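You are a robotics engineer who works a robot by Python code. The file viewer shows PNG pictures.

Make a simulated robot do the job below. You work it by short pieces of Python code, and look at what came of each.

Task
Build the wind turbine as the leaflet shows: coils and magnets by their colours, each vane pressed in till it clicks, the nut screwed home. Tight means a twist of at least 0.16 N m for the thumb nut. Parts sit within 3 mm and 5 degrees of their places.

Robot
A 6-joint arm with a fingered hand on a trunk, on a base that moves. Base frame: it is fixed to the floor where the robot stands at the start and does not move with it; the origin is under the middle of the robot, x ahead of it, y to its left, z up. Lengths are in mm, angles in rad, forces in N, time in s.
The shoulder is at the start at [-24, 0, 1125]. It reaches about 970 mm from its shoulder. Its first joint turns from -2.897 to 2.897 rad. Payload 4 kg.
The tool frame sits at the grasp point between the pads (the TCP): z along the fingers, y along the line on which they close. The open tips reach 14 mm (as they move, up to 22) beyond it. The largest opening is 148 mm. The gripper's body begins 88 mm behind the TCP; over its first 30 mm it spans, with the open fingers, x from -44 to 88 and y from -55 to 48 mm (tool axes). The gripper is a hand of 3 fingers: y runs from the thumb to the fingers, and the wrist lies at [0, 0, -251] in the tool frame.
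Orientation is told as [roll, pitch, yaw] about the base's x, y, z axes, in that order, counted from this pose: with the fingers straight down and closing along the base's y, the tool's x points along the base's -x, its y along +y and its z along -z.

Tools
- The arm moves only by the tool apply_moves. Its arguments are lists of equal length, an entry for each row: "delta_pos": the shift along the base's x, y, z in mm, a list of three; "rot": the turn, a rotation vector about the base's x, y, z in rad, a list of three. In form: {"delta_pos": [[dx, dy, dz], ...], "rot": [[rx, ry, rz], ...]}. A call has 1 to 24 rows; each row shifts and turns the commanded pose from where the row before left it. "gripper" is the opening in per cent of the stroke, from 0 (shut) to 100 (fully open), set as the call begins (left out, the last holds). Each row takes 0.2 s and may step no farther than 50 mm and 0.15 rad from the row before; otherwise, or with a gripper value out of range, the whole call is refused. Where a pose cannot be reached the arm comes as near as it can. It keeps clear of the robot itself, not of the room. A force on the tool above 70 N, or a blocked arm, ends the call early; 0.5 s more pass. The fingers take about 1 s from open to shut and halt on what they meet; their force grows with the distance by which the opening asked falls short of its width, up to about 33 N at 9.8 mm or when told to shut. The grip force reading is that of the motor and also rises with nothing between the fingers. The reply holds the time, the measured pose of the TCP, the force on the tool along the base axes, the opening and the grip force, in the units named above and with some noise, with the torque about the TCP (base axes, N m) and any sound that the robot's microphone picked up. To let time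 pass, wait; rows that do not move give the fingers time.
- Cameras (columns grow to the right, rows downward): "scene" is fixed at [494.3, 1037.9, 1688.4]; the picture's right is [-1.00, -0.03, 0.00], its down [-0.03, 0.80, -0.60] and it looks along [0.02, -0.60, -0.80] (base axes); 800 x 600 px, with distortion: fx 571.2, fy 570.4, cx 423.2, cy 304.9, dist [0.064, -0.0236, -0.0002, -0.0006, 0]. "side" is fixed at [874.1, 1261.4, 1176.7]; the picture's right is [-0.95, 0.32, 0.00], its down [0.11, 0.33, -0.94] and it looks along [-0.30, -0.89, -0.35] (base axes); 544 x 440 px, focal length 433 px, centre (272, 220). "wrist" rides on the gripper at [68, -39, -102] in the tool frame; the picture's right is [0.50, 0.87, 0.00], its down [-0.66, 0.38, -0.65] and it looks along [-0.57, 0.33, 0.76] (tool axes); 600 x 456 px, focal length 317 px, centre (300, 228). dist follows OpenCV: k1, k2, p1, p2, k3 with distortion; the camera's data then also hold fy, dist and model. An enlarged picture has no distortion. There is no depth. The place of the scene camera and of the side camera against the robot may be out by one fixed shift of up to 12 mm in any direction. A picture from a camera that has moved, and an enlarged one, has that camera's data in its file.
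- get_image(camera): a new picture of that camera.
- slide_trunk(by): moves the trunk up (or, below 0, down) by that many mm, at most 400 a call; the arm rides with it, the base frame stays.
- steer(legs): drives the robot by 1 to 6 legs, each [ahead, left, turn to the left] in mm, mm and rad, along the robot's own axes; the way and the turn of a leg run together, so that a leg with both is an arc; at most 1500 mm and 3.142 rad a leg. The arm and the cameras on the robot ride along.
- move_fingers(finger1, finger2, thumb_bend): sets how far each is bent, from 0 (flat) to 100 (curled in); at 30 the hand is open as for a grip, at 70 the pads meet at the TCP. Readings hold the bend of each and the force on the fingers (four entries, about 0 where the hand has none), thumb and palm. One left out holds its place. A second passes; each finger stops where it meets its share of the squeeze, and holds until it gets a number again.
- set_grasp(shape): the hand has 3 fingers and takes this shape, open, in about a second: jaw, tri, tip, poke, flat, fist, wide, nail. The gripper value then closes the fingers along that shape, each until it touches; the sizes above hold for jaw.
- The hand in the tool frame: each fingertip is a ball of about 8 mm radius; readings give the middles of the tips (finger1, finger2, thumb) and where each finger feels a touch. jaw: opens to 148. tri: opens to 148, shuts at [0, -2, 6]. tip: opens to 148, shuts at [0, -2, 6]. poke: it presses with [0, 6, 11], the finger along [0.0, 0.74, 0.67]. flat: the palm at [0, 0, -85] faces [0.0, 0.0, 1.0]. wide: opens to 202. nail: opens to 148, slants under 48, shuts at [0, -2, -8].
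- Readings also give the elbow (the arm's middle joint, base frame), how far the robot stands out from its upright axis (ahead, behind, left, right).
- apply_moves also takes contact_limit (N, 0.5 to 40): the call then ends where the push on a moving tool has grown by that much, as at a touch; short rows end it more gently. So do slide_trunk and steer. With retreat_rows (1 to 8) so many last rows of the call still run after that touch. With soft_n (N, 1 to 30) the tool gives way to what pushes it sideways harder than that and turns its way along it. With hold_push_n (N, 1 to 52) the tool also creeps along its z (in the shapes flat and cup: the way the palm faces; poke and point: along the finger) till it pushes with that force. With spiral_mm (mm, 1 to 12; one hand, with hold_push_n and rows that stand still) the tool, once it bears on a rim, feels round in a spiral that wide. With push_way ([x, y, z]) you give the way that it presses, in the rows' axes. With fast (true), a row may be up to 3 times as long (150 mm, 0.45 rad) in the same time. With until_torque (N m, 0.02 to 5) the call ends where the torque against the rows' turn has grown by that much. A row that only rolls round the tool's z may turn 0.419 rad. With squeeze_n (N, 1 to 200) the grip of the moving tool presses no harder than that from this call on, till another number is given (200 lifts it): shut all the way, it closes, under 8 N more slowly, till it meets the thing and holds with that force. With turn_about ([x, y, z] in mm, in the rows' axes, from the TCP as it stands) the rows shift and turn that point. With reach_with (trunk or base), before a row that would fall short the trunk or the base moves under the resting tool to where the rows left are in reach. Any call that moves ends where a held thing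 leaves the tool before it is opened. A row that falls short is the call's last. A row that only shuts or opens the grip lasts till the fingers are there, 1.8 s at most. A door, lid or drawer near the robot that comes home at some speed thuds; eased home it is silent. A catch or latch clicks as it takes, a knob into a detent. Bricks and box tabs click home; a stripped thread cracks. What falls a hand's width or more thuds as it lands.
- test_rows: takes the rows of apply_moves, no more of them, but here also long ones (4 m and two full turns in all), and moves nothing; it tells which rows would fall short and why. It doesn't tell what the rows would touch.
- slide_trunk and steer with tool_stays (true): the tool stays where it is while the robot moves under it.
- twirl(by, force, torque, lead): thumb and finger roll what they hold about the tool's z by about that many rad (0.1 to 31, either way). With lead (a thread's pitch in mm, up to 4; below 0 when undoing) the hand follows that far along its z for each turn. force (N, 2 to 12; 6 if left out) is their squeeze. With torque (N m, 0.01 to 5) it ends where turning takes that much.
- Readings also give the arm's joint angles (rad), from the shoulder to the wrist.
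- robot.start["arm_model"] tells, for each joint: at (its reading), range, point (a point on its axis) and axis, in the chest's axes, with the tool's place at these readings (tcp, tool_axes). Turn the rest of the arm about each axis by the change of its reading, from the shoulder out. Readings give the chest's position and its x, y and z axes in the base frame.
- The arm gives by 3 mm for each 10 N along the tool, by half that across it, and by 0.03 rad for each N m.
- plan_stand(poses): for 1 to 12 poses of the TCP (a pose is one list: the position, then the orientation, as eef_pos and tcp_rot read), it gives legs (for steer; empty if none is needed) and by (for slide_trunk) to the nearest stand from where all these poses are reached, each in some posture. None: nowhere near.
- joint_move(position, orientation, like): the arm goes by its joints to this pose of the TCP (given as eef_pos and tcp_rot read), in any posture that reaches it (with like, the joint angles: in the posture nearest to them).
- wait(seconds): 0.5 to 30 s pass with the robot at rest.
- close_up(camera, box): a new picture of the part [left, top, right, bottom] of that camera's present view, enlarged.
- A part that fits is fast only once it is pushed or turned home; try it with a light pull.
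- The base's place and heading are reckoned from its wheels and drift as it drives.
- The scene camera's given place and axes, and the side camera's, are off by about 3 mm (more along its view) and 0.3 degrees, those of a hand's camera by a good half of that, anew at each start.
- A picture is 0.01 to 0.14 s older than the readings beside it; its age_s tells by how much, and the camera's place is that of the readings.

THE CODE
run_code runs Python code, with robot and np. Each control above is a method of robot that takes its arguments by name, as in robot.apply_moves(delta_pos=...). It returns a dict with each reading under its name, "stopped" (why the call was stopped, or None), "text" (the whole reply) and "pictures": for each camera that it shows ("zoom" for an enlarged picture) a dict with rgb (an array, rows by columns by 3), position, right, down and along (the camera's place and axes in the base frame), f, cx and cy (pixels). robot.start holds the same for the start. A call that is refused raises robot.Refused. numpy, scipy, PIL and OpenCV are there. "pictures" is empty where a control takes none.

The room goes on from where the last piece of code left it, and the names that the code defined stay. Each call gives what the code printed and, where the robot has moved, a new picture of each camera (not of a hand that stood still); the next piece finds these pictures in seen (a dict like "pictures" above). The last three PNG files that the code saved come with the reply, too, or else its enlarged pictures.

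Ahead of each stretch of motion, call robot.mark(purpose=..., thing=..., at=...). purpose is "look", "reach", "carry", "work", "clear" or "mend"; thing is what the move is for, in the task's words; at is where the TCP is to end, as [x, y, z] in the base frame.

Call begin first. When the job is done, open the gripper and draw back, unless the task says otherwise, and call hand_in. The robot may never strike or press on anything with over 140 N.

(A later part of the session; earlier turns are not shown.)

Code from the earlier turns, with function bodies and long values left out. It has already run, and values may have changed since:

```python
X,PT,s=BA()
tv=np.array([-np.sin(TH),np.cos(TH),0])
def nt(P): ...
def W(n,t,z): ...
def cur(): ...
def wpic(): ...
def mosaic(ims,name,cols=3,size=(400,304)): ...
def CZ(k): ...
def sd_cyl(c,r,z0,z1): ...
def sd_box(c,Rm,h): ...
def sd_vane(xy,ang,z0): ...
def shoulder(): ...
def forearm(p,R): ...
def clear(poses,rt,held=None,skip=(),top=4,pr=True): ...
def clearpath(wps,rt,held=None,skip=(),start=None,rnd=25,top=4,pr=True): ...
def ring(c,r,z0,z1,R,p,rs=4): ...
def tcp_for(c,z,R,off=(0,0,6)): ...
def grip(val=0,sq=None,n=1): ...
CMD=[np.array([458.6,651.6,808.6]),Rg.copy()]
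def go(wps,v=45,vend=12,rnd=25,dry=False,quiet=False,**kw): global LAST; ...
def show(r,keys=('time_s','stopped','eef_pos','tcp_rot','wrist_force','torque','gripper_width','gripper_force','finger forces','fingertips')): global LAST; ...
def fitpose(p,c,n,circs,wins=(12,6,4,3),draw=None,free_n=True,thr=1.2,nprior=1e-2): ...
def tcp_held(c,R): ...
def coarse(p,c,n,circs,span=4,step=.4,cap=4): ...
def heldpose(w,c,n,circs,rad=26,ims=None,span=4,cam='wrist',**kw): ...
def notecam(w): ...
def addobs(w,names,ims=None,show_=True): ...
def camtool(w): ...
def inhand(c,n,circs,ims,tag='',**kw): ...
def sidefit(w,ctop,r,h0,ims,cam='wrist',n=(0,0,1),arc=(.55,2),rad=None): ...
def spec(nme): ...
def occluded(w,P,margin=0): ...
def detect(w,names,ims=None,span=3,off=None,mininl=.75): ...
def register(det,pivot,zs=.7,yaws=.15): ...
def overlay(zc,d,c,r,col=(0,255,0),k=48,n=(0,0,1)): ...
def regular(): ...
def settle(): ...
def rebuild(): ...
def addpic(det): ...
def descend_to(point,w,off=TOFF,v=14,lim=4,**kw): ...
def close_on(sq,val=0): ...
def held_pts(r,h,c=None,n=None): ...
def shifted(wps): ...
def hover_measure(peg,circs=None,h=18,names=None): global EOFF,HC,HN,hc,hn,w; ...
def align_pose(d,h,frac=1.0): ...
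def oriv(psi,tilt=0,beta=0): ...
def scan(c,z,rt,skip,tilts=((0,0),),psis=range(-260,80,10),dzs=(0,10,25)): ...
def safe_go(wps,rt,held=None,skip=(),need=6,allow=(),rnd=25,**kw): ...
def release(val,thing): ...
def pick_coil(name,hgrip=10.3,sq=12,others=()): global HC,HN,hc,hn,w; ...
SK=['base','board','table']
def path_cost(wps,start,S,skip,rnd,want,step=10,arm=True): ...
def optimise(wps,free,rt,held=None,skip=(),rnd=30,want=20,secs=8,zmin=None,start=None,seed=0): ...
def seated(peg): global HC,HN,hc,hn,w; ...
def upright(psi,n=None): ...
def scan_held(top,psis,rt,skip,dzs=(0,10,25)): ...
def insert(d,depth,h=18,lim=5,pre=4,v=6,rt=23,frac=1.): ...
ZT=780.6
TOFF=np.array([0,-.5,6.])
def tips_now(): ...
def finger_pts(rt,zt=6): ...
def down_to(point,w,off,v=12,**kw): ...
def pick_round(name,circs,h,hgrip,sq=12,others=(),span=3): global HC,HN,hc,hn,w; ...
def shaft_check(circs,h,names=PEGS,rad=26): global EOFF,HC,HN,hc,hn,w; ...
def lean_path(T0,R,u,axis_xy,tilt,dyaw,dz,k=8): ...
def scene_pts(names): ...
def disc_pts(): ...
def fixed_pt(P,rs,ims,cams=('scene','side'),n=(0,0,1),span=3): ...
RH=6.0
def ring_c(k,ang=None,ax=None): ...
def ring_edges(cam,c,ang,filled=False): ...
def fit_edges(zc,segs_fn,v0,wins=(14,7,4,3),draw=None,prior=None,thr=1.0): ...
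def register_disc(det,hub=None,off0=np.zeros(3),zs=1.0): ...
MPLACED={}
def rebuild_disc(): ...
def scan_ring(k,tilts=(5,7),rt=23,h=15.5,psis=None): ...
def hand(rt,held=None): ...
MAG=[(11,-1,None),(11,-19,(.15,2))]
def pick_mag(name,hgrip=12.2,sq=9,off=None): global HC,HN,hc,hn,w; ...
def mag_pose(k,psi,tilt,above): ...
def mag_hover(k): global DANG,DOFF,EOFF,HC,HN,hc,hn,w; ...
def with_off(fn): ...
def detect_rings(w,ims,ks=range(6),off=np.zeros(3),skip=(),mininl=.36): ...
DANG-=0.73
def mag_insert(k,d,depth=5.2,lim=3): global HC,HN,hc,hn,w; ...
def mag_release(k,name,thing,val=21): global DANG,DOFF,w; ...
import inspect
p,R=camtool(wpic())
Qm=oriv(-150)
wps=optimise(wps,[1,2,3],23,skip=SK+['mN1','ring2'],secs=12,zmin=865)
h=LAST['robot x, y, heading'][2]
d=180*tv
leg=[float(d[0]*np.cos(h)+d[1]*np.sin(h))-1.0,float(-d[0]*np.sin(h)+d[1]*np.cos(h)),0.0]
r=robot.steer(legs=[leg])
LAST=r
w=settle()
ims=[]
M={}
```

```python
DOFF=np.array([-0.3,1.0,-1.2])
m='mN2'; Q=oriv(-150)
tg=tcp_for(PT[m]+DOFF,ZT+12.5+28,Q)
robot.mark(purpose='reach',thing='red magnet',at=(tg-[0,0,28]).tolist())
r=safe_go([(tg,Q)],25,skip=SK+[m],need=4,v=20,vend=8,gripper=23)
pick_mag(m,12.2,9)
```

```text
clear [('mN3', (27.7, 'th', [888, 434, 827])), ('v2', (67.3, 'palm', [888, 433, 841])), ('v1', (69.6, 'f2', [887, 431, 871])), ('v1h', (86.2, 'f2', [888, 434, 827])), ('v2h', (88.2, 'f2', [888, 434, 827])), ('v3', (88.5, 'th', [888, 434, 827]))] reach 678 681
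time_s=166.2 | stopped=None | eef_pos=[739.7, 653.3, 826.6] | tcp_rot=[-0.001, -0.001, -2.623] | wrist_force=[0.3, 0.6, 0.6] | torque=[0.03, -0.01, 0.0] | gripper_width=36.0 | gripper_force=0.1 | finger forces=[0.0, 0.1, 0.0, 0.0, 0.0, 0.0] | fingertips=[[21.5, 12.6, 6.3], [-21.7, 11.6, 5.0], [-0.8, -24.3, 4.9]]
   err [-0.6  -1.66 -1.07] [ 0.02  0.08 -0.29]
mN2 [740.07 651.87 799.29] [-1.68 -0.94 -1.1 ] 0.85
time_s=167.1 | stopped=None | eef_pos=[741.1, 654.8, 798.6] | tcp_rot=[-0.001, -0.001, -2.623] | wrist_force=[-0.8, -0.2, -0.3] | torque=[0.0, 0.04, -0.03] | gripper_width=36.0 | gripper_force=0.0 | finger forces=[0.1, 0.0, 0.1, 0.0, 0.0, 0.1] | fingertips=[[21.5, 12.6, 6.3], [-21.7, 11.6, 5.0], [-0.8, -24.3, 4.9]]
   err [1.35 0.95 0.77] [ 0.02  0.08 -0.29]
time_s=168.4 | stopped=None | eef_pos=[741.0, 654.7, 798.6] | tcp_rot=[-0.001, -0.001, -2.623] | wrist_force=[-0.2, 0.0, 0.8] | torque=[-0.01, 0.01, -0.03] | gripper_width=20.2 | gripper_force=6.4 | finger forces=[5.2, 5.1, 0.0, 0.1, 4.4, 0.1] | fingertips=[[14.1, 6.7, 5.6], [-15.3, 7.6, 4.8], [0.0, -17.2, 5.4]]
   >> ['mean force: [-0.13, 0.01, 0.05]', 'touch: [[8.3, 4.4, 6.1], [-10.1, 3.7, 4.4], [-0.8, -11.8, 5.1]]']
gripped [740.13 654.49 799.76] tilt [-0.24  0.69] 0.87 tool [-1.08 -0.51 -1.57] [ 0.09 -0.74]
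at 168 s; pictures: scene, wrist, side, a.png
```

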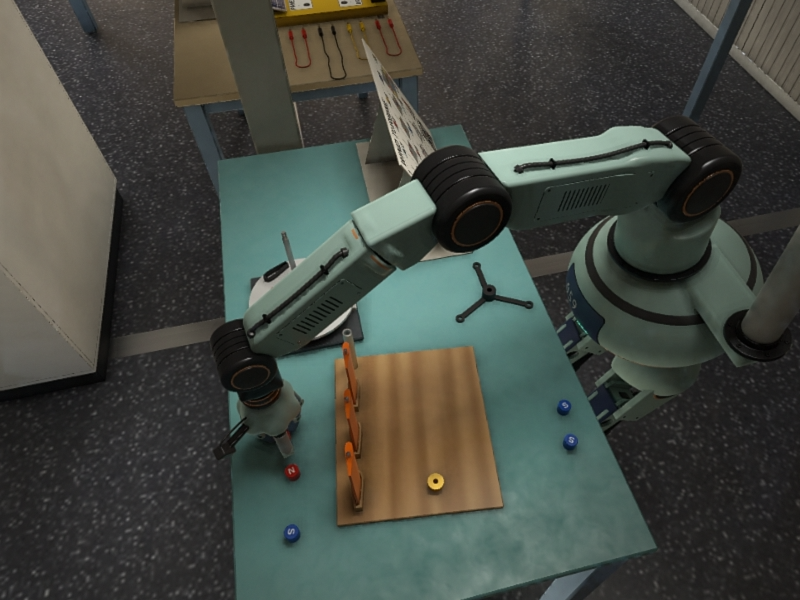

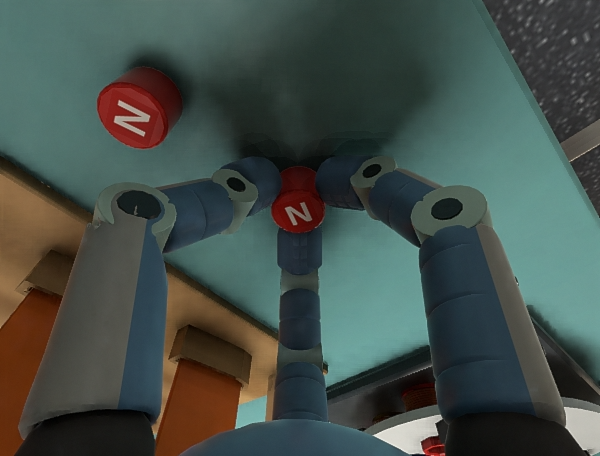

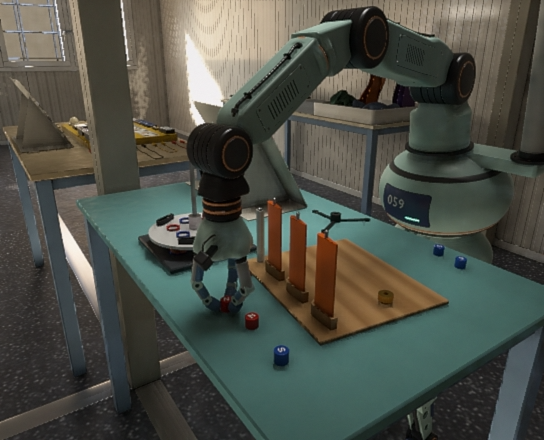

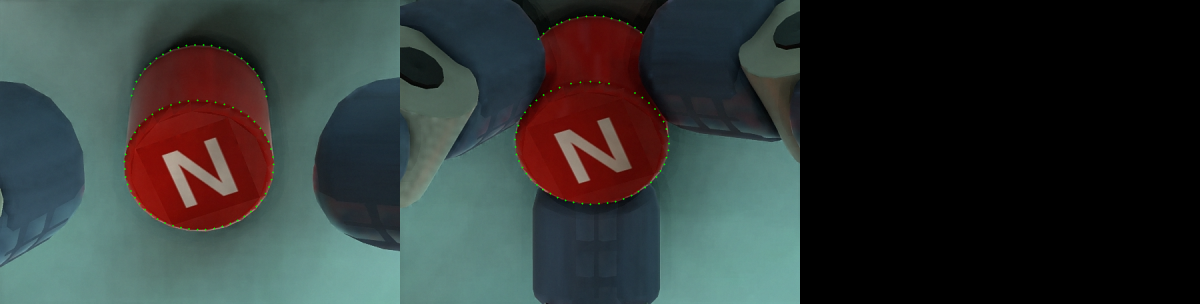

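```python
k=4; p,R=camtool(wpic())
hov,Q=mag_pose(k,-150,6,8); print(nt(hov))
wps=[(p+[0,0,50],R),(W(905,290,878),R),(W(900,185,878),Q),(hov-Q[:,2]*14,Q),(hov,Q)]
hp=held_pts(11,20)
wps=optimise(wps,[1,2],15.5,held=hp,skip=SK+[m],secs=6,zmin=868)
robot.mark(purpose='carry',thing='red magnet',at=(hov-[0,0,14]).tolist())
r=safe_go(wps,15.5,held=hp,skip=SK+[m],need=3,v=38,vend=4)
d=mag_hover(k)
```

```text
[869.48 148.8  856.23]
opt 106 3018 -> 549 [[888, 435, 848, -150], [888, 251, 892, -137], [886, 195, 876, -145], [871, 148, 870, -150], [869, 149, 856, -150]]
clear [('shaft', (6.0, 'palm', [869, 149, 856])), ('ring4', (6.1, 'held', [869, 149, 856])), ('disc', (12.1, 'held', [869, 149, 856])), ('sock2', (14.5, 'f1', [869, 149, 856])), ('mN3', (16.3, 'th', [888, 435, 798])), ('hub', (17.9, 'th', [869, 149, 856]))] reach 668 699
time_s=171.3 | stopped=None | eef_pos=[797.4, 371.8, 857.9] | tcp_rot=[-0.065, -0.081, -2.611] | wrist_force=[-0.4, -0.6, -0.2] | torque=[0.02, -0.02, 0.02] | gripper_width=21.4 | gripper_force=6.8 | finger forces=[5.4, 5.5, 0.0, 0.1, 5.1, 0.1] | fingertips=[[13.6, 8.0, 4.7], [-15.3, 7.6, 4.8], [0.0, -17.2, 5.4]]
   >> ['touch: [[8.6, 4.7, 5.3], [-10.4, 4.4, 4.9], [-0.6, -12.8, 4.3]]']
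   err [-0.11 -1.13  2.03] [-0.27 -0.01  0.26]
held [798.28 372.69 859.89] tilt [ 5.47 -1.25] 0.86 tool [-1.2  -0.45 -1.89] [-0.61  0.12]
   ring 0 d [0.01 1.33] 0.95 
   ring 2 d [-0.05  1.24] 0.56 
   ring 3 d [-0.01  1.15] 0.37 
   ring 4 d [0.07 1.22] 0.52 
   ring 5 d [0.08 1.31] 0.95 
   disc [ 0.15  1.35 -1.01 -0.03] res 0.03
to ring top [ 0.19  0.89 -9.8 ] rings seen 5
at 171 s; pictures: scene, wrist, side, a.png
```

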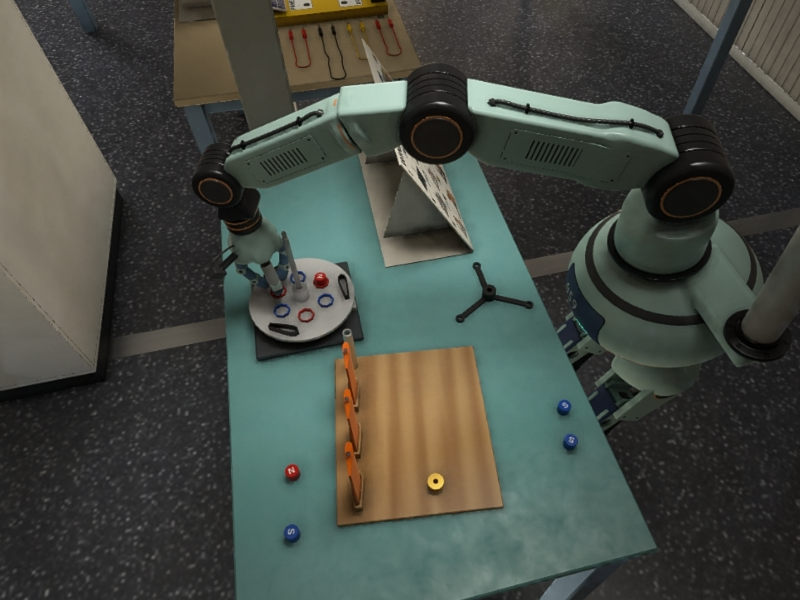

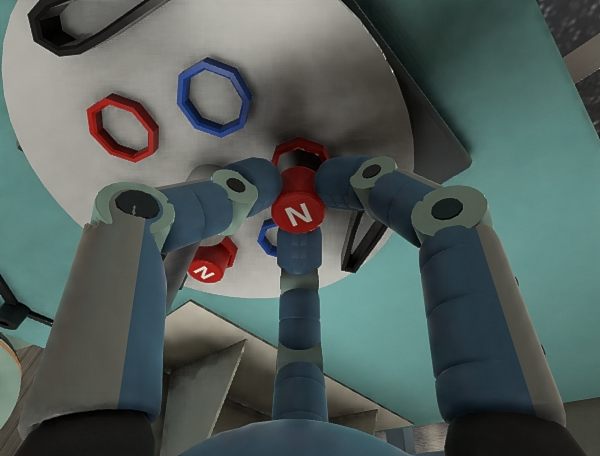

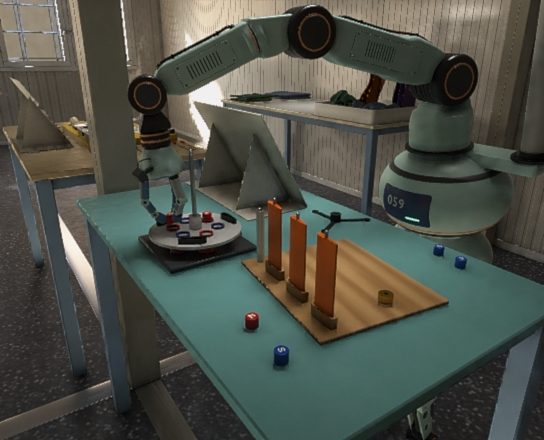

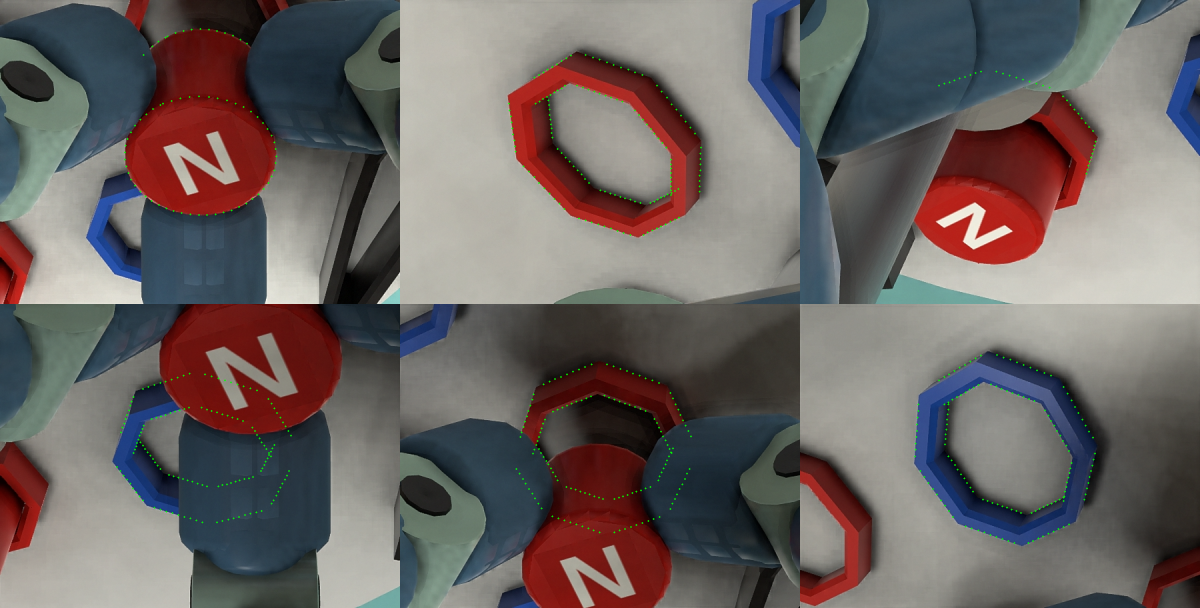

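```python
e=mag_insert(k,d)
```

```text
time_s=172.8 | stopped=stopped in row 4: the force on the tool changed by as much as was asked; the commanded pose now lies on the row's line, as far along as the tool got | eef_pos=[796.6, 373.0, 844.7] | tcp_rot=[-0.066, -0.08, -2.611] | wrist_force=[-0.1, 0.0, 2.2] | torque=[0.0, 0.01, 0.01] | gripper_width=20.6 | gripper_force=8.1 | finger forces=[9.2, 6.6, 0.0, 0.1, 6.5, 0.1] | fingertips=[[14.5, 6.4, 4.7], [-15.3, 7.6, 4.8], [0.0, -17.2, 5.4]]
   >> ['touch: [[9.4, 4.9, 7.2], [-9.8, 4.1, 5.2], [-1.2, -11.6, 4.7]]', "stopped in row 4: the force on the tool changed by as much as was asked; the commanded pose now lies on the row's line, as far along as the tool got"]
   err [0. 0. 0.] [0. 0. 0.]
down [796.74 373.81 845.97] tilt [ 4.05 -1.09] 0.79 tool [-1.32 -0.7  -2.06] [-1.7 -0.7]
   ring 0 d [-1.47  1.39] 0.59 
   ring 2 d [-1.22  1.34] 0.53 
   ring 3 d [-0.7   1.95] 0.44 
   ring 4 d [1.21 0.12] 0.19 REJECTED
   ring 5 d [-0.95  1.74] 0.92 
   disc [-1.06  1.58 -1.    0.23] res 0.25
magnet bottom - ring top [-0.05 -0.25 -4.17]
at 173 s; pictures: scene, wrist, side, a.png
```

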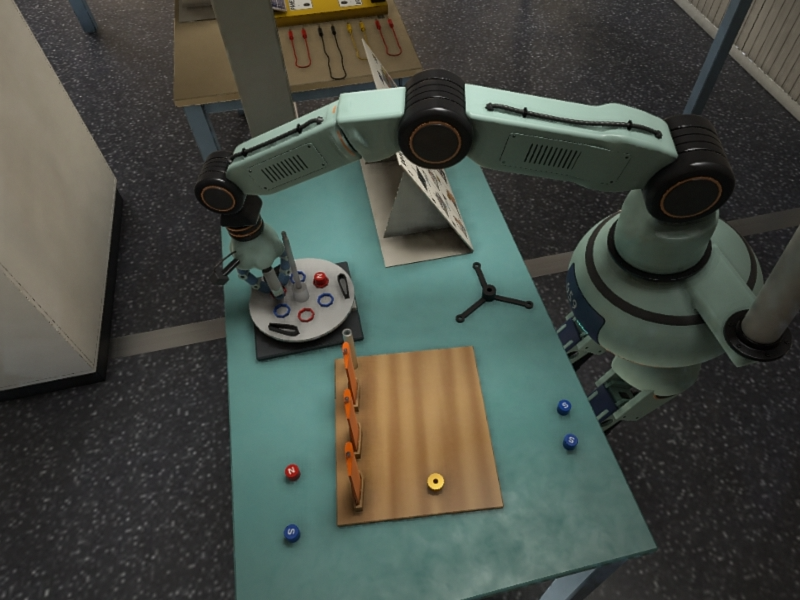

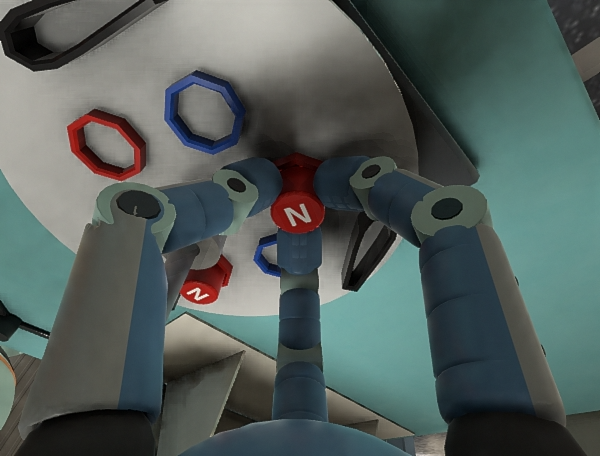

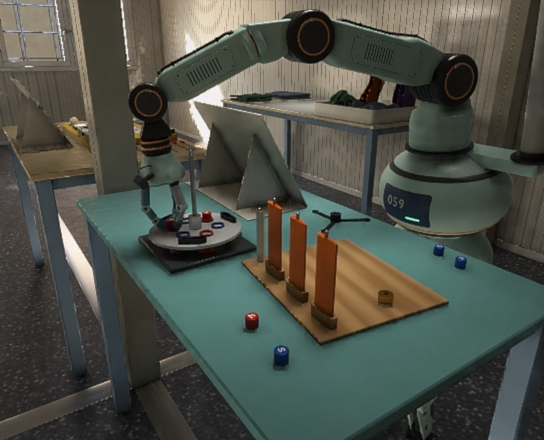

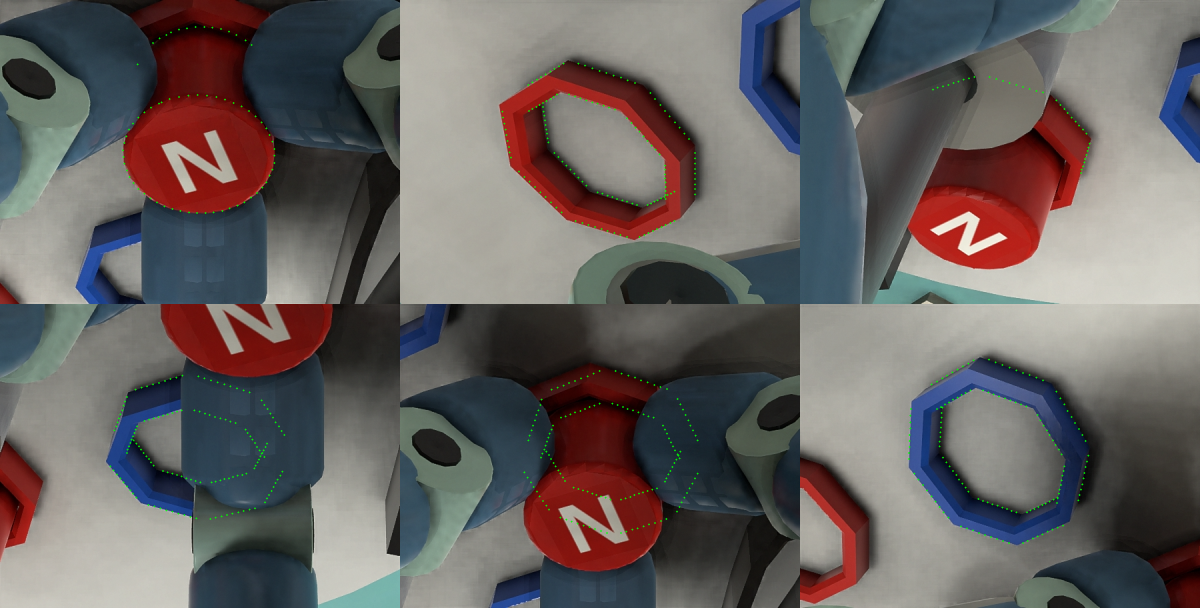

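```python
mag_release(k,m,'red magnet')
```

```text
time_s=174.2 | stopped=None | wrist_force=[-0.5, 0.2, -0.3] | gripper_width=31.3 | finger forces=[0.2, 0.0, 0.0, 0.0, 0.0, 0.0]
   >> ['mean force: [0.01, 0.03, 0.38]']
   ring 0 d [-1.    1.57] 0.91 
   ring 2 d [-0.71  1.97] 0.5 
   ring 3 d [-0.76  1.96] 0.46 
   ring 4 d [-1.09  1.95] 0.78 
   ring 5 d [-1.19  1.78] 0.95 
   disc [-1.29  1.6  -1.42  0.17] res 0.11
seated? [ 0.09 -0.64 -0.63] tilt [-0.42  0.2 ] 0.67
at 174 s; pictures: scene, wrist, side, a.png
```

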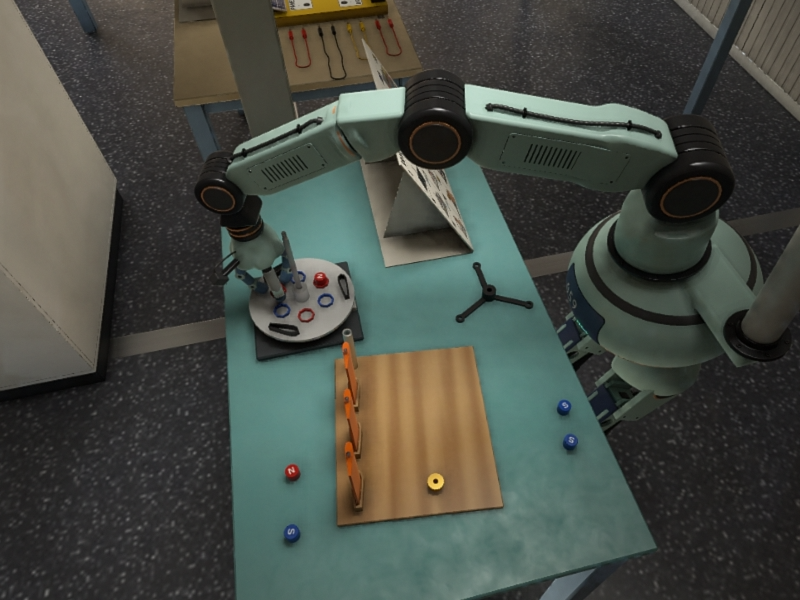

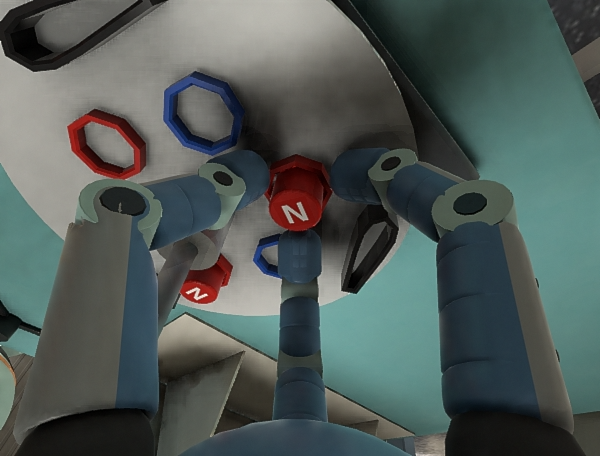

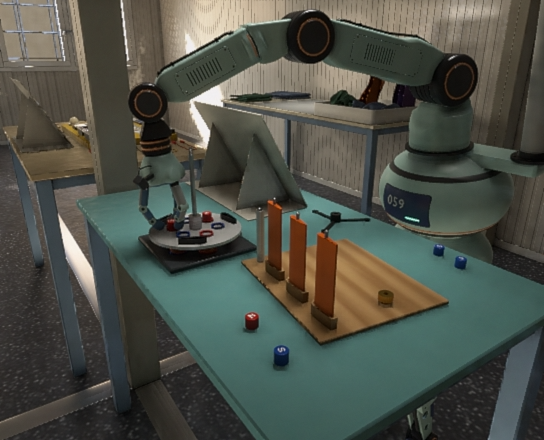

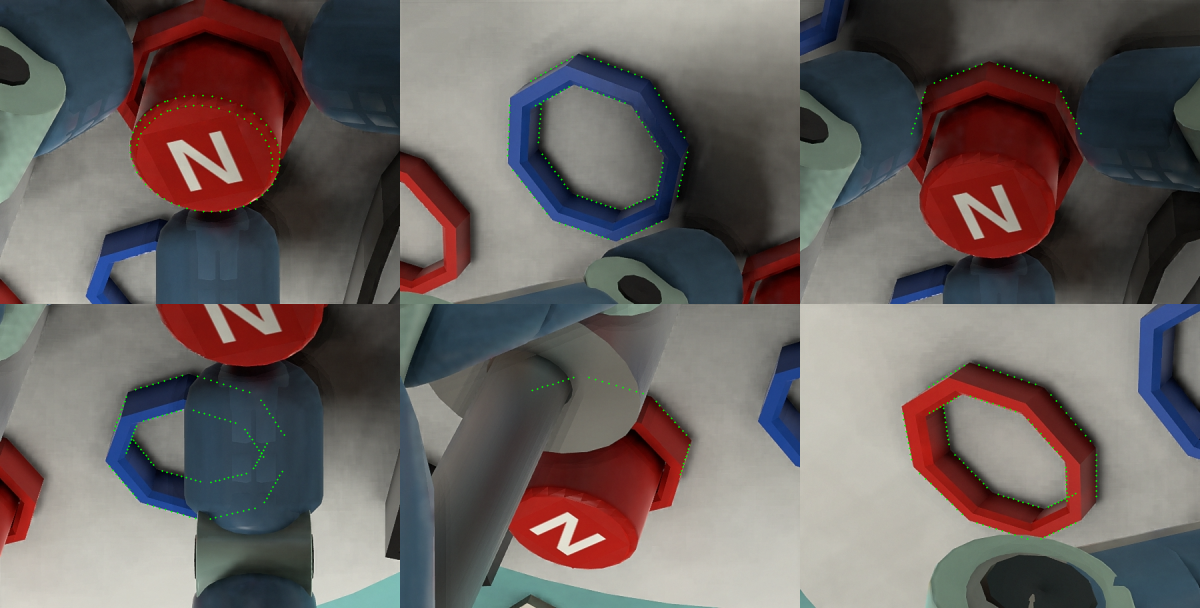

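```python
def to_mag(m,Qp,mids,thing,rt=24,secs=6,allow=(),v=42,above=28):
    p,R=camtool(wpic())
    tg=tcp_for(PT[m]+DOFF,ZT+12.5,Qp)-Qp[:,2]*above
    wps=[(p-R[:,2]*28,R)]+mids+[(tg-Qp[:,2]*18,Qp),(tg,Qp)]
    last=[n for n,kk in MPLACED.items()][-1]; kk=MPLACED[last]
    wps=optimise(wps,list(range(1,1+len(mids))),rt,skip=SK+[m,last,'ring%d'%kk],secs=secs,zmin=860)
    robot.mark(purpose='reach',thing=thing,at=(tg+Qp[:,2]*above).tolist())
    return safe_go(wps,rt,skip=SK+[m],need=3,allow=(last,'ring%d'%kk,'disc')+tuple(allow),v=v,vend=6,gripper=23,rnd=28)
m='mN3'; Qp=oriv(-150)
r=to_mag(m,Qp,[(W(900,195,885),oriv(-150,3,DANG+240+180)),(W(890,330,880),Qp)],'red magnet')
assert not r['stopped']
pick_mag(m,12.2,9)
```

```text
opt 115 800 -> 677 [[871, 148, 871, -150], [895, 191, 880, -146], [883, 311, 878, -136], [877, 501, 845, -150], [877, 501, 827, -150]]
clear [('disc', (1.2, 'f1', [869, 149, 843])), ('ring4', (1.7, 'f2', [869, 149, 843])), ('mN2', (2.3, 'f2', [869, 149, 849])), ('ring5', (3.2, 'th', [869, 149, 843])), ('shaft', (5.0, 'palm', [869, 149, 843])), ('ring3', (5.1, 'f2', [869, 149, 843]))] reach 662 697
time_s=177.2 | stopped=None | eef_pos=[711.4, 714.3, 828.3] | tcp_rot=[-0.003, -0.003, -2.616] | wrist_force=[-0.2, 0.2, 0.0] | torque=[-0.02, 0.01, 0.01] | gripper_width=34.4 | gripper_force=0.1 | finger forces=[0.0, 0.0, 0.1, 0.0, 0.0, 0.0] | fingertips=[[22.3, 12.4, 5.6], [-20.6, 12.2, 6.1], [0.4, -24.7, 6.0]]
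   err [-0.09  0.16 -0.2 ] [0.06 0.23 0.11]
mN3 [714.29 715.05 799.57] [-0.03  1.51 -0.81] 0.88
time_s=178.1 | stopped=None | eef_pos=[712.2, 714.5, 796.7] | tcp_rot=[-0.003, -0.003, -2.616] | wrist_force=[0.0, 0.5, 0.6] | torque=[0.02, -0.03, 0.01] | gripper_width=34.4 | gripper_force=0.0 | finger forces=[0.0, 0.0, 0.0, 0.0, 0.0, 0.1] | fingertips=[[22.3, 12.4, 5.6], [-20.6, 12.2, 6.1], [0.4, -24.7, 6.0]]
   err [-0.65  1.26 -0.77] [0.06 0.23 0.11]
time_s=179.5 | stopped=None | eef_pos=[712.2, 714.5, 796.6] | tcp_rot=[-0.003, -0.003, -2.616] | wrist_force=[-0.5, 0.7, -0.1] | torque=[0.02, 0.01, 0.02] | gripper_width=17.7 | gripper_force=8.7 | finger forces=[8.3, 7.8, 0.1, 0.0, 8.2, 0.0] | fingertips=[[15.3, 9.9, 4.9], [-14.2, 8.1, 5.1], [0.5, -15.8, 5.9]]
   >> ['mean force: [-0.14, -0.02, 0.27]', 'touch: [[10.6, 5.9, 5.4], [-8.7, 4.7, 4.8], [1.2, -10.3, 6.0]]']
gripped [713.57 712.72 800.24] tilt [-0.06  0.86] 0.9 tool [ 0.03  1.01 -4.47] [ 0.33 -0.86]
at 180 s; pictures: scene, wrist, side, a.png
```

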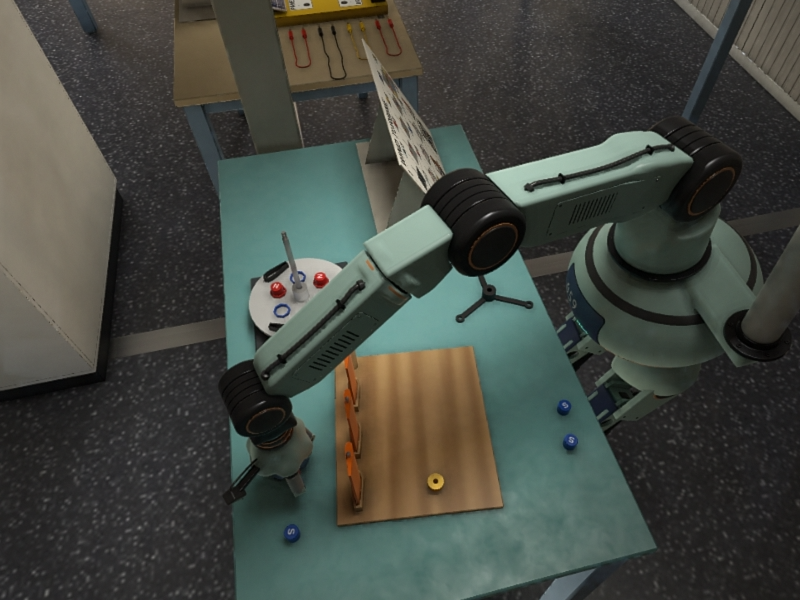

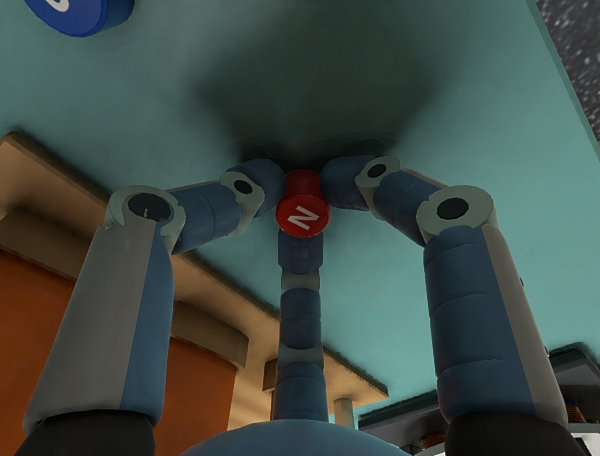

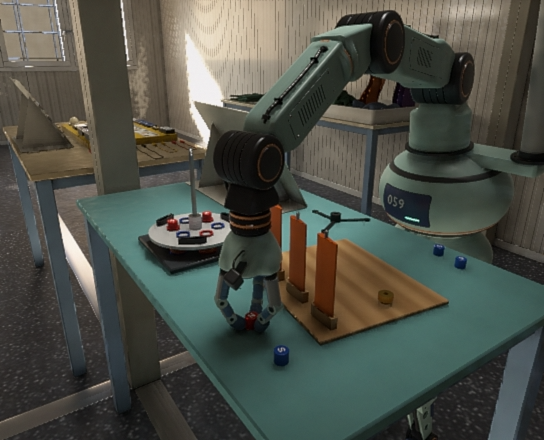

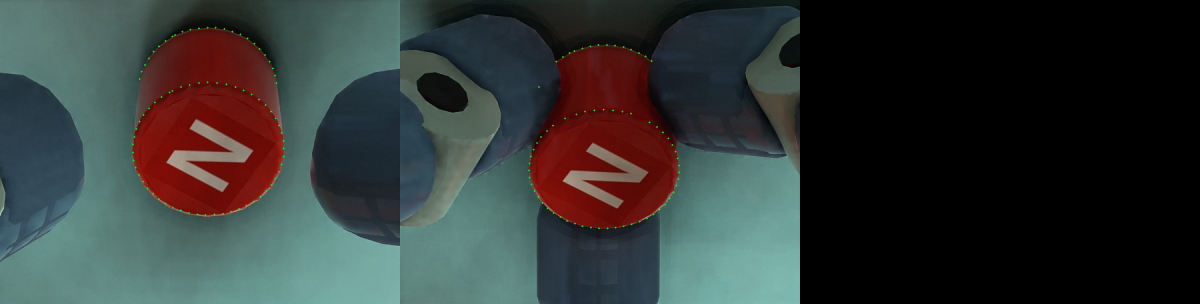

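```python
k=0; p,R=camtool(wpic())
hov,Q=mag_pose(k,-150,6,8); print(nt(hov))
wps=[(p+[0,0,50],R),(W(875,380,882),R),(W(845,275,882),Q),(hov-Q[:,2]*14,Q),(hov,Q)]
wps=optimise(wps,[1,2],15.5,held=hp,skip=SK+[m],secs=6,zmin=868)
robot.mark(purpose='carry',thing='red magnet',at=(hov-[0,0,14]).tolist())
r=safe_go(wps,15.5,held=hp,skip=SK+[m],need=3,v=38,vend=4)
d=mag_hover(k)
```

```text
[819.54 222.73 853.08]
opt 128 354 -> 344 [[876, 499, 846, -150], [836, 334, 870, -151], [819, 276, 874, -150], [819, 224, 867, -150], [820, 223, 853, -150]]
clear [('ring0', (2.7, 'held', [820, 223, 853])), ('shaft', (8.4, 'palm', [820, 223, 853])), ('disc', (8.7, 'held', [820, 223, 853])), ('sock0', (11.5, 'th', [820, 223, 853])), ('ring1', (17.1, 'f2', [820, 223, 853])), ('ring5', (18.3, 'f1', [820, 223, 853]))] reach 598 687
NOT MOVED [('ring0', (2.7, 'held', [820, 223, 853]))]
Traceback (most recent call last):
  File "code114", line 6, in <module>
    r=safe_go(wps,15.5,held=hp,skip=SK+[m],need=3,v=38,vend=4)
  File "code48", line 6, in safe_go
    if bad: print('NOT MOVED',bad); raise RuntimeError('too near')
                                    ^^^^^^^^^^^^^^^^^^^^^^^^^^^^^^
RuntimeError: too near
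at 180 s; pictures: none, as the robot has not moved
```

```python
hp=held_pts(11,20)
r=safe_go(wps,15.5,held=hp,skip=SK+[m],need=3,v=38,vend=4)
d=mag_hover(k)
```

```text
clear [('ring0', (5.7, 'held', [820, 223, 853])), ('shaft', (8.4, 'palm', [820, 223, 853])), ('sock0', (11.5, 'th', [820, 223, 853])), ('disc', (11.7, 'held', [820, 223, 853])), ('ring1', (17.1, 'f2', [820, 223, 853])), ('ring5', (18.3, 'f1', [820, 223, 853]))] reach 598 687
time_s=182.3 | stopped=None | eef_pos=[732.1, 432.1, 852.0] | tcp_rot=[0.102, -0.021, -2.626] | wrist_force=[-1.0, 0.2, 0.2] | torque=[0.02, -0.01, 0.03] | gripper_width=17.5 | gripper_force=8.6 | finger forces=[8.5, 7.4, 0.0, 0.0, 8.6, 0.0] | fingertips=[[15.3, 9.9, 4.9], [-14.2, 8.1, 5.1], [0.5, -15.8, 5.9]]
   >> ['touch: [[11.1, 5.8, 4.2], [-8.5, 4.5, 5.2], [1.8, -9.8, 5.1]]']
   err [ 0.93  0.71 -2.78] [ 0.01  0.07 -0.4 ]
held [735.38 431.72 857.46] tilt [-2.12  6.89] 0.85 tool [ 0.28  0.97 -4.44] [ 0.49 -1.16]
   ring 0 d [0.01 0.48] 0.32 REJECTED
   ring 1 d [-0.33  0.1 ] 0.51 
   ring 2 d [-0.06 -0.27] 0.5 
   ring 3 d [-1.89 -0.68] 0.3 REJECTED
   ring 5 d [0.57 0.29] 0.56 
   disc [ 0.41  1.19 -0.3  -0.05] res 0.07
to ring top [-1.92 -0.68 -6.73] rings seen 3
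at 182 s; pictures: scene, wrist, side, a.png
```

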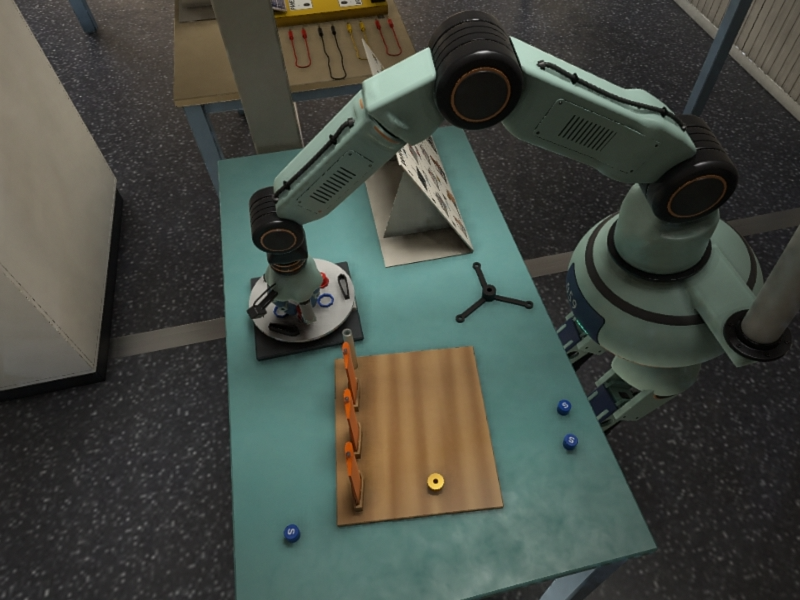

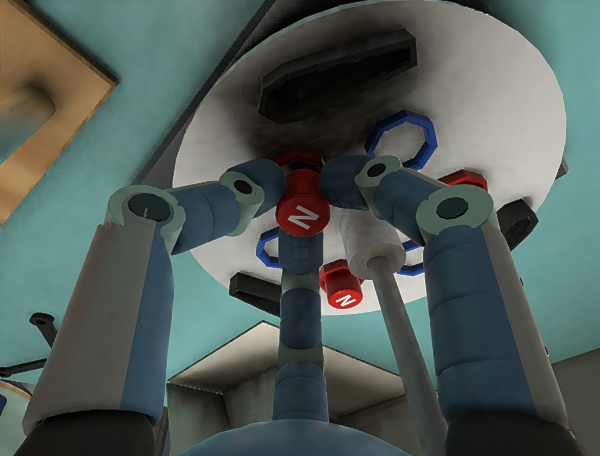

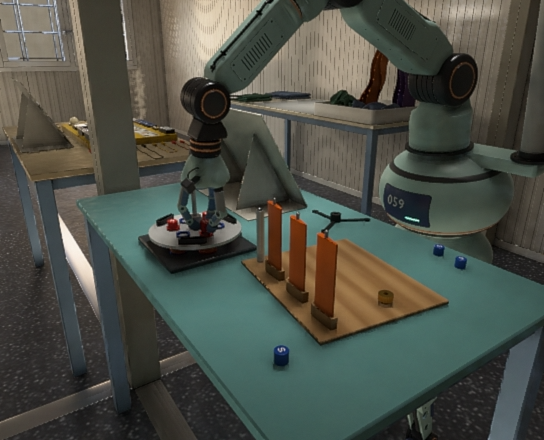

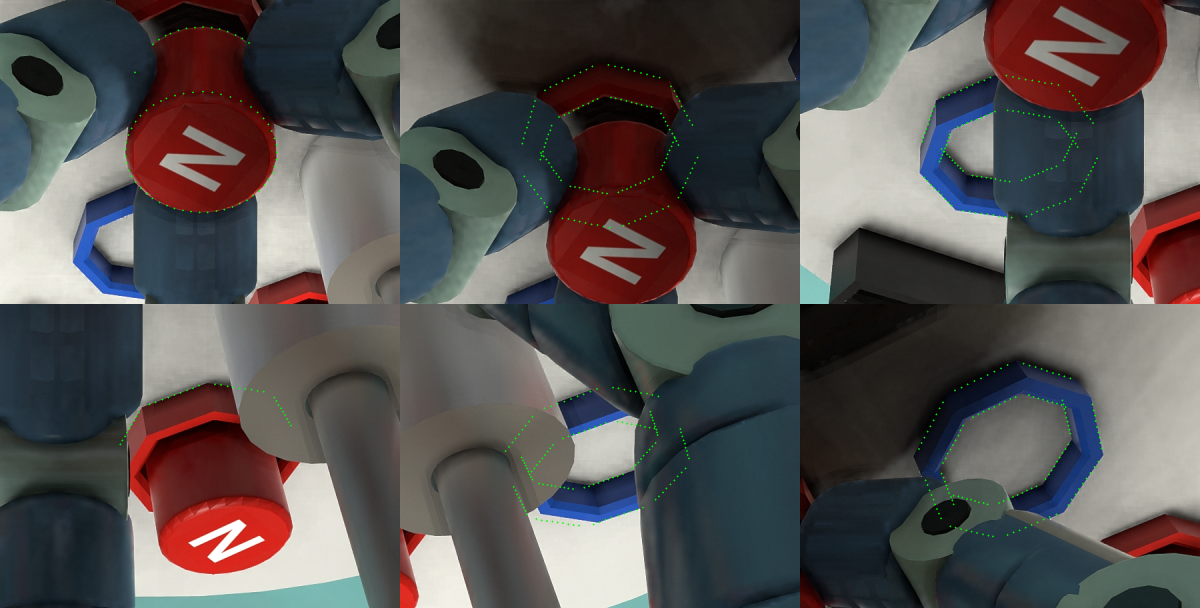

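```python
e=mag_insert(k,d,depth=4.0)
```

```text
time_s=183.8 | stopped=stopped in row 3: the force on the tool changed by as much as was asked; the commanded pose now lies on the row's line, as far along as the tool got | eef_pos=[729.5, 432.7, 844.3] | tcp_rot=[0.103, -0.018, -2.627] | wrist_force=[0.5, 0.0, 0.7] | torque=[-0.03, -0.05, -0.01] | gripper_width=17.6 | gripper_force=9.3 | finger forces=[10.7, 7.6, 0.1, 0.1, 8.7, 0.1] | fingertips=[[15.3, 9.9, 4.9], [-14.2, 8.1, 5.1], [0.5, -15.8, 5.9]]
   >> ['touch: [[11.7, 5.0, 7.5], [-9.8, 4.9, 5.4], [1.6, -10.4, 6.6]]', "stopped in row 3: the force on the tool changed by as much as was asked; the commanded pose now lies on the row's line, as far along as the tool got"]
   err [0. 0. 0.] [0. 0. 0.]
down [730.48 430.73 847.25] tilt [-2.34  6.91] 0.81 tool [ 0.19  0.88 -4.47] [ 0.26 -1.33]
   ring 0 d [ 0.67 -0.42] 0.18 REJECTED
   ring 2 d [-0.98  2.39] 0.58 
   ring 3 d [0.1  2.24] 0.1 REJECTED
   ring 5 d [-2.42  2.78] 0.53 
   disc [-1.82  1.82 -0.97  0.82] res 0.02
magnet bottom - ring top [-0.03 -0.71 -2.82]
at 184 s; pictures: scene, wrist, side, a.png
```

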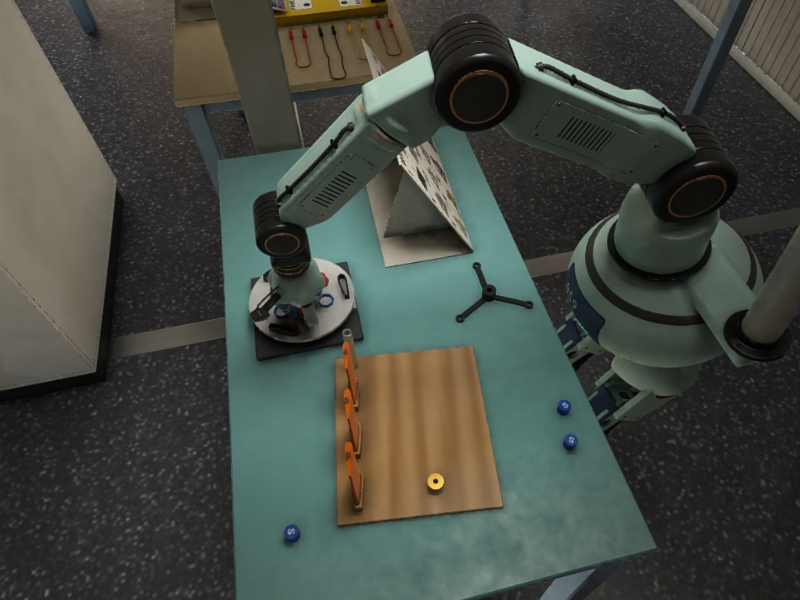

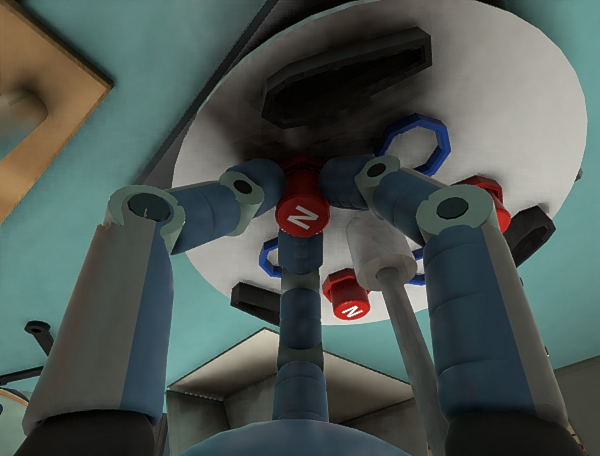

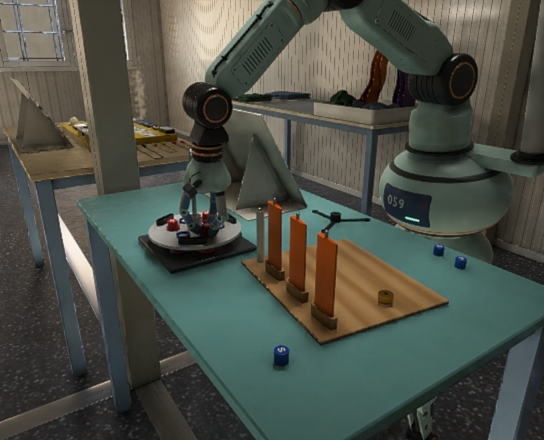

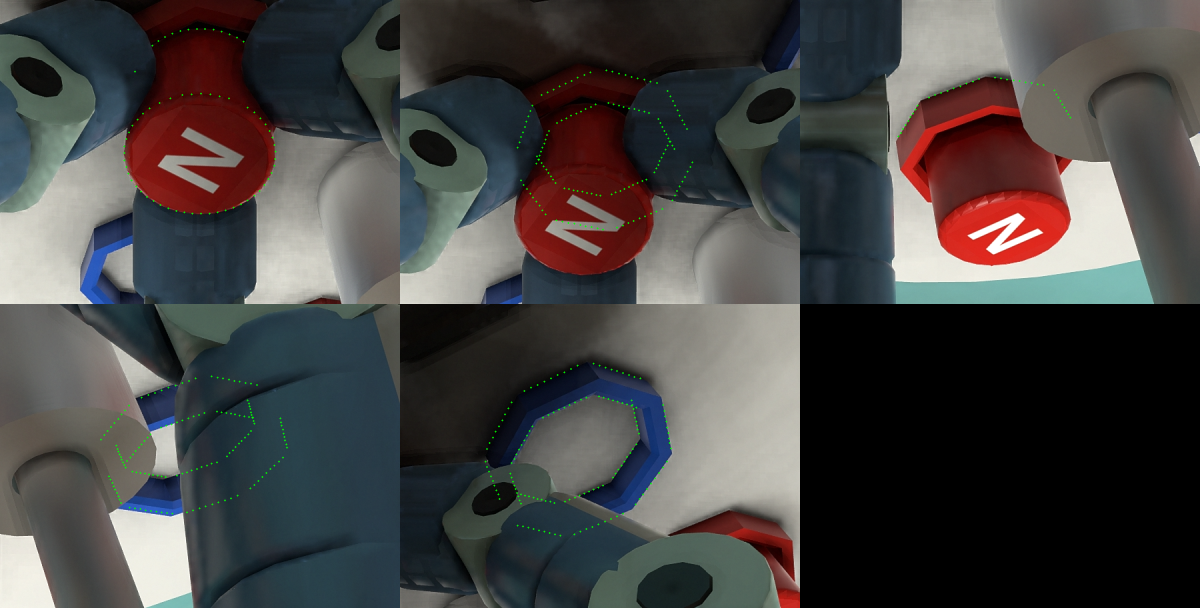

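```python
mag_release(k,m,'red magnet')
```

```text
time_s=185.0 | stopped=None | wrist_force=[0.0, 0.3, 0.1] | gripper_width=30.5 | finger forces=[0.0, 0.0, 0.0, 0.0, 0.0, 0.0]
   >> ['mean force: [-0.09, 0.25, 0.43]']
   ring 0 d [-0.06  0.95] 0.36 
   ring 2 d [-2.66 -0.14] 0.64 
   ring 3 d [-0.93 -0.28] 0.26 REJECTED
   ring 5 d [-0.63  1.95] 0.23 REJECTED
   disc [-0.82  1.74  1.47 -1.58] res 0.09
seated? [-3.13 -1.22 -1.84] tilt [2.86 1.08] 0.62
at 185 s; pictures: scene, wrist, side, a.png
```

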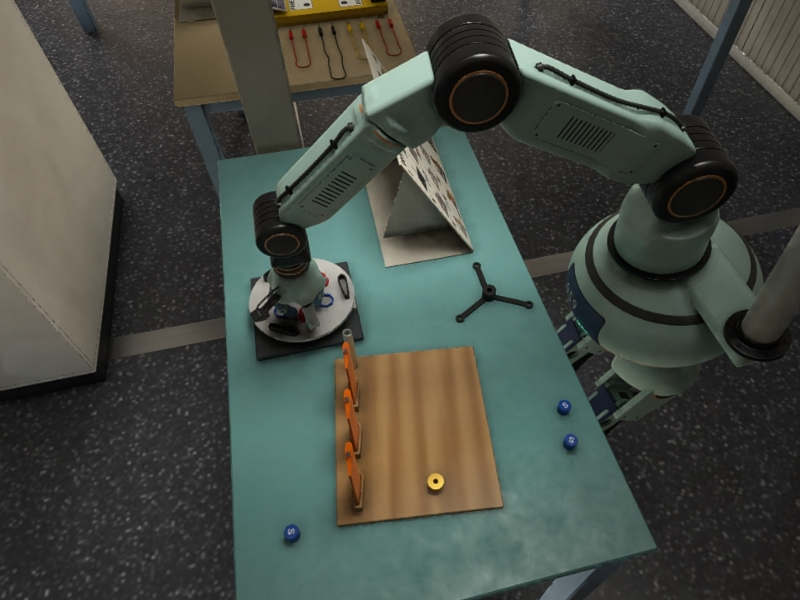

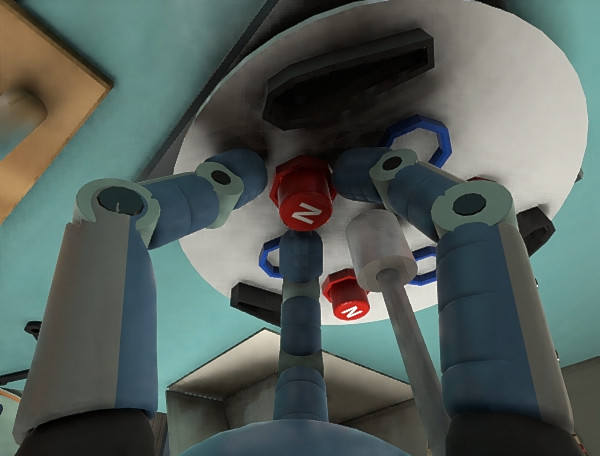

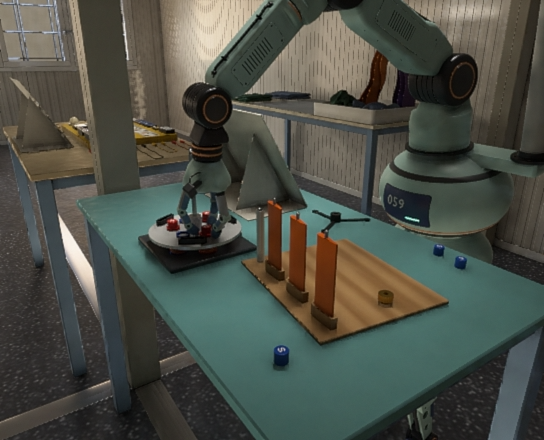

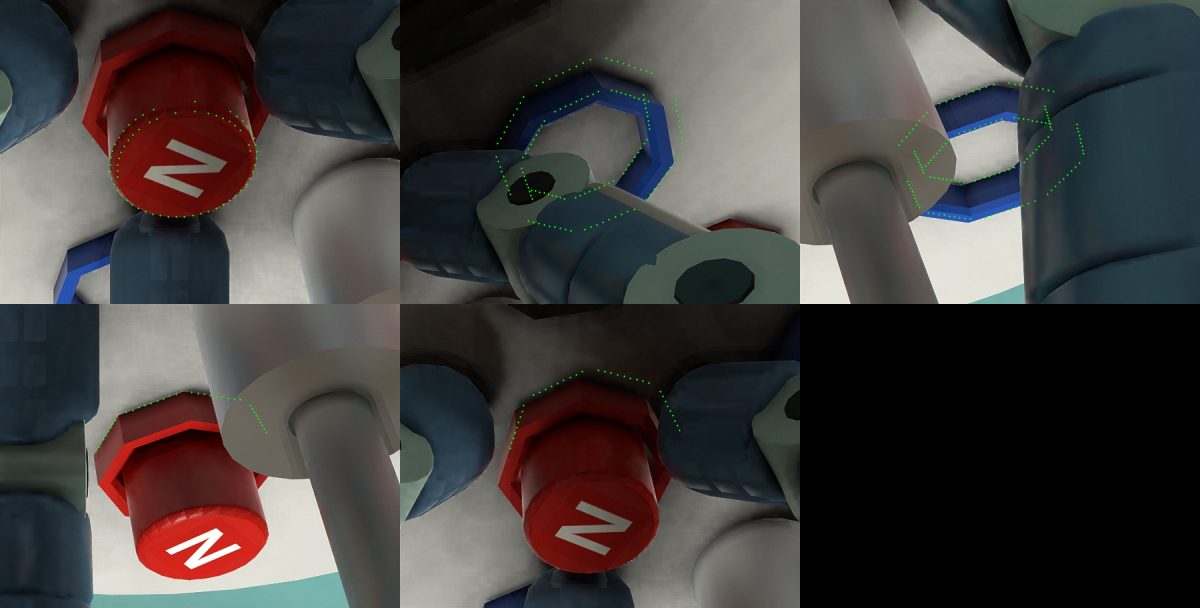

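```python
DANG+=1.58+.82; DOFF=np.array([-1.82,1.82,-.97]); rebuild_disc()
w=settle(); ims=[]
dr=detect_rings(w,ims,off=DOFF); v=register_disc(dr,off0=DOFF); DANG+=v[3]; DOFF=v[:3].copy(); rebuild_disc()
top=ring_c(k)+DOFF+[0,0,20-RH]
c_,n_,inl=heldpose(w,top,[0,0,1],[MAG[0],(10,0,(0,2))],ims=ims,rad=22,span=2,nprior=.05); print('seated?',c_-top,'tilt',n_[:2]*57.3,inl)
mosaic(ims[::-1],'a.png',3)
```

```text
   ring 0 d [-3.28  1.12] 0.58 
   ring 1 d [-3.18 -0.06] 0.44 
   ring 2 d [-3.46 -0.52] 0.61 
   ring 3 d [-3.2  -1.51] 0.28 REJECTED
   ring 5 d [-1.95 -0.73] 0.44 
   disc [-2.57  1.47  0.65 -0.39] res 0.79
seated? [-0.19 -0.87 -1.17] tilt [ 0.27 -0.22] 0.67
at 185 s; pictures: a.png
```

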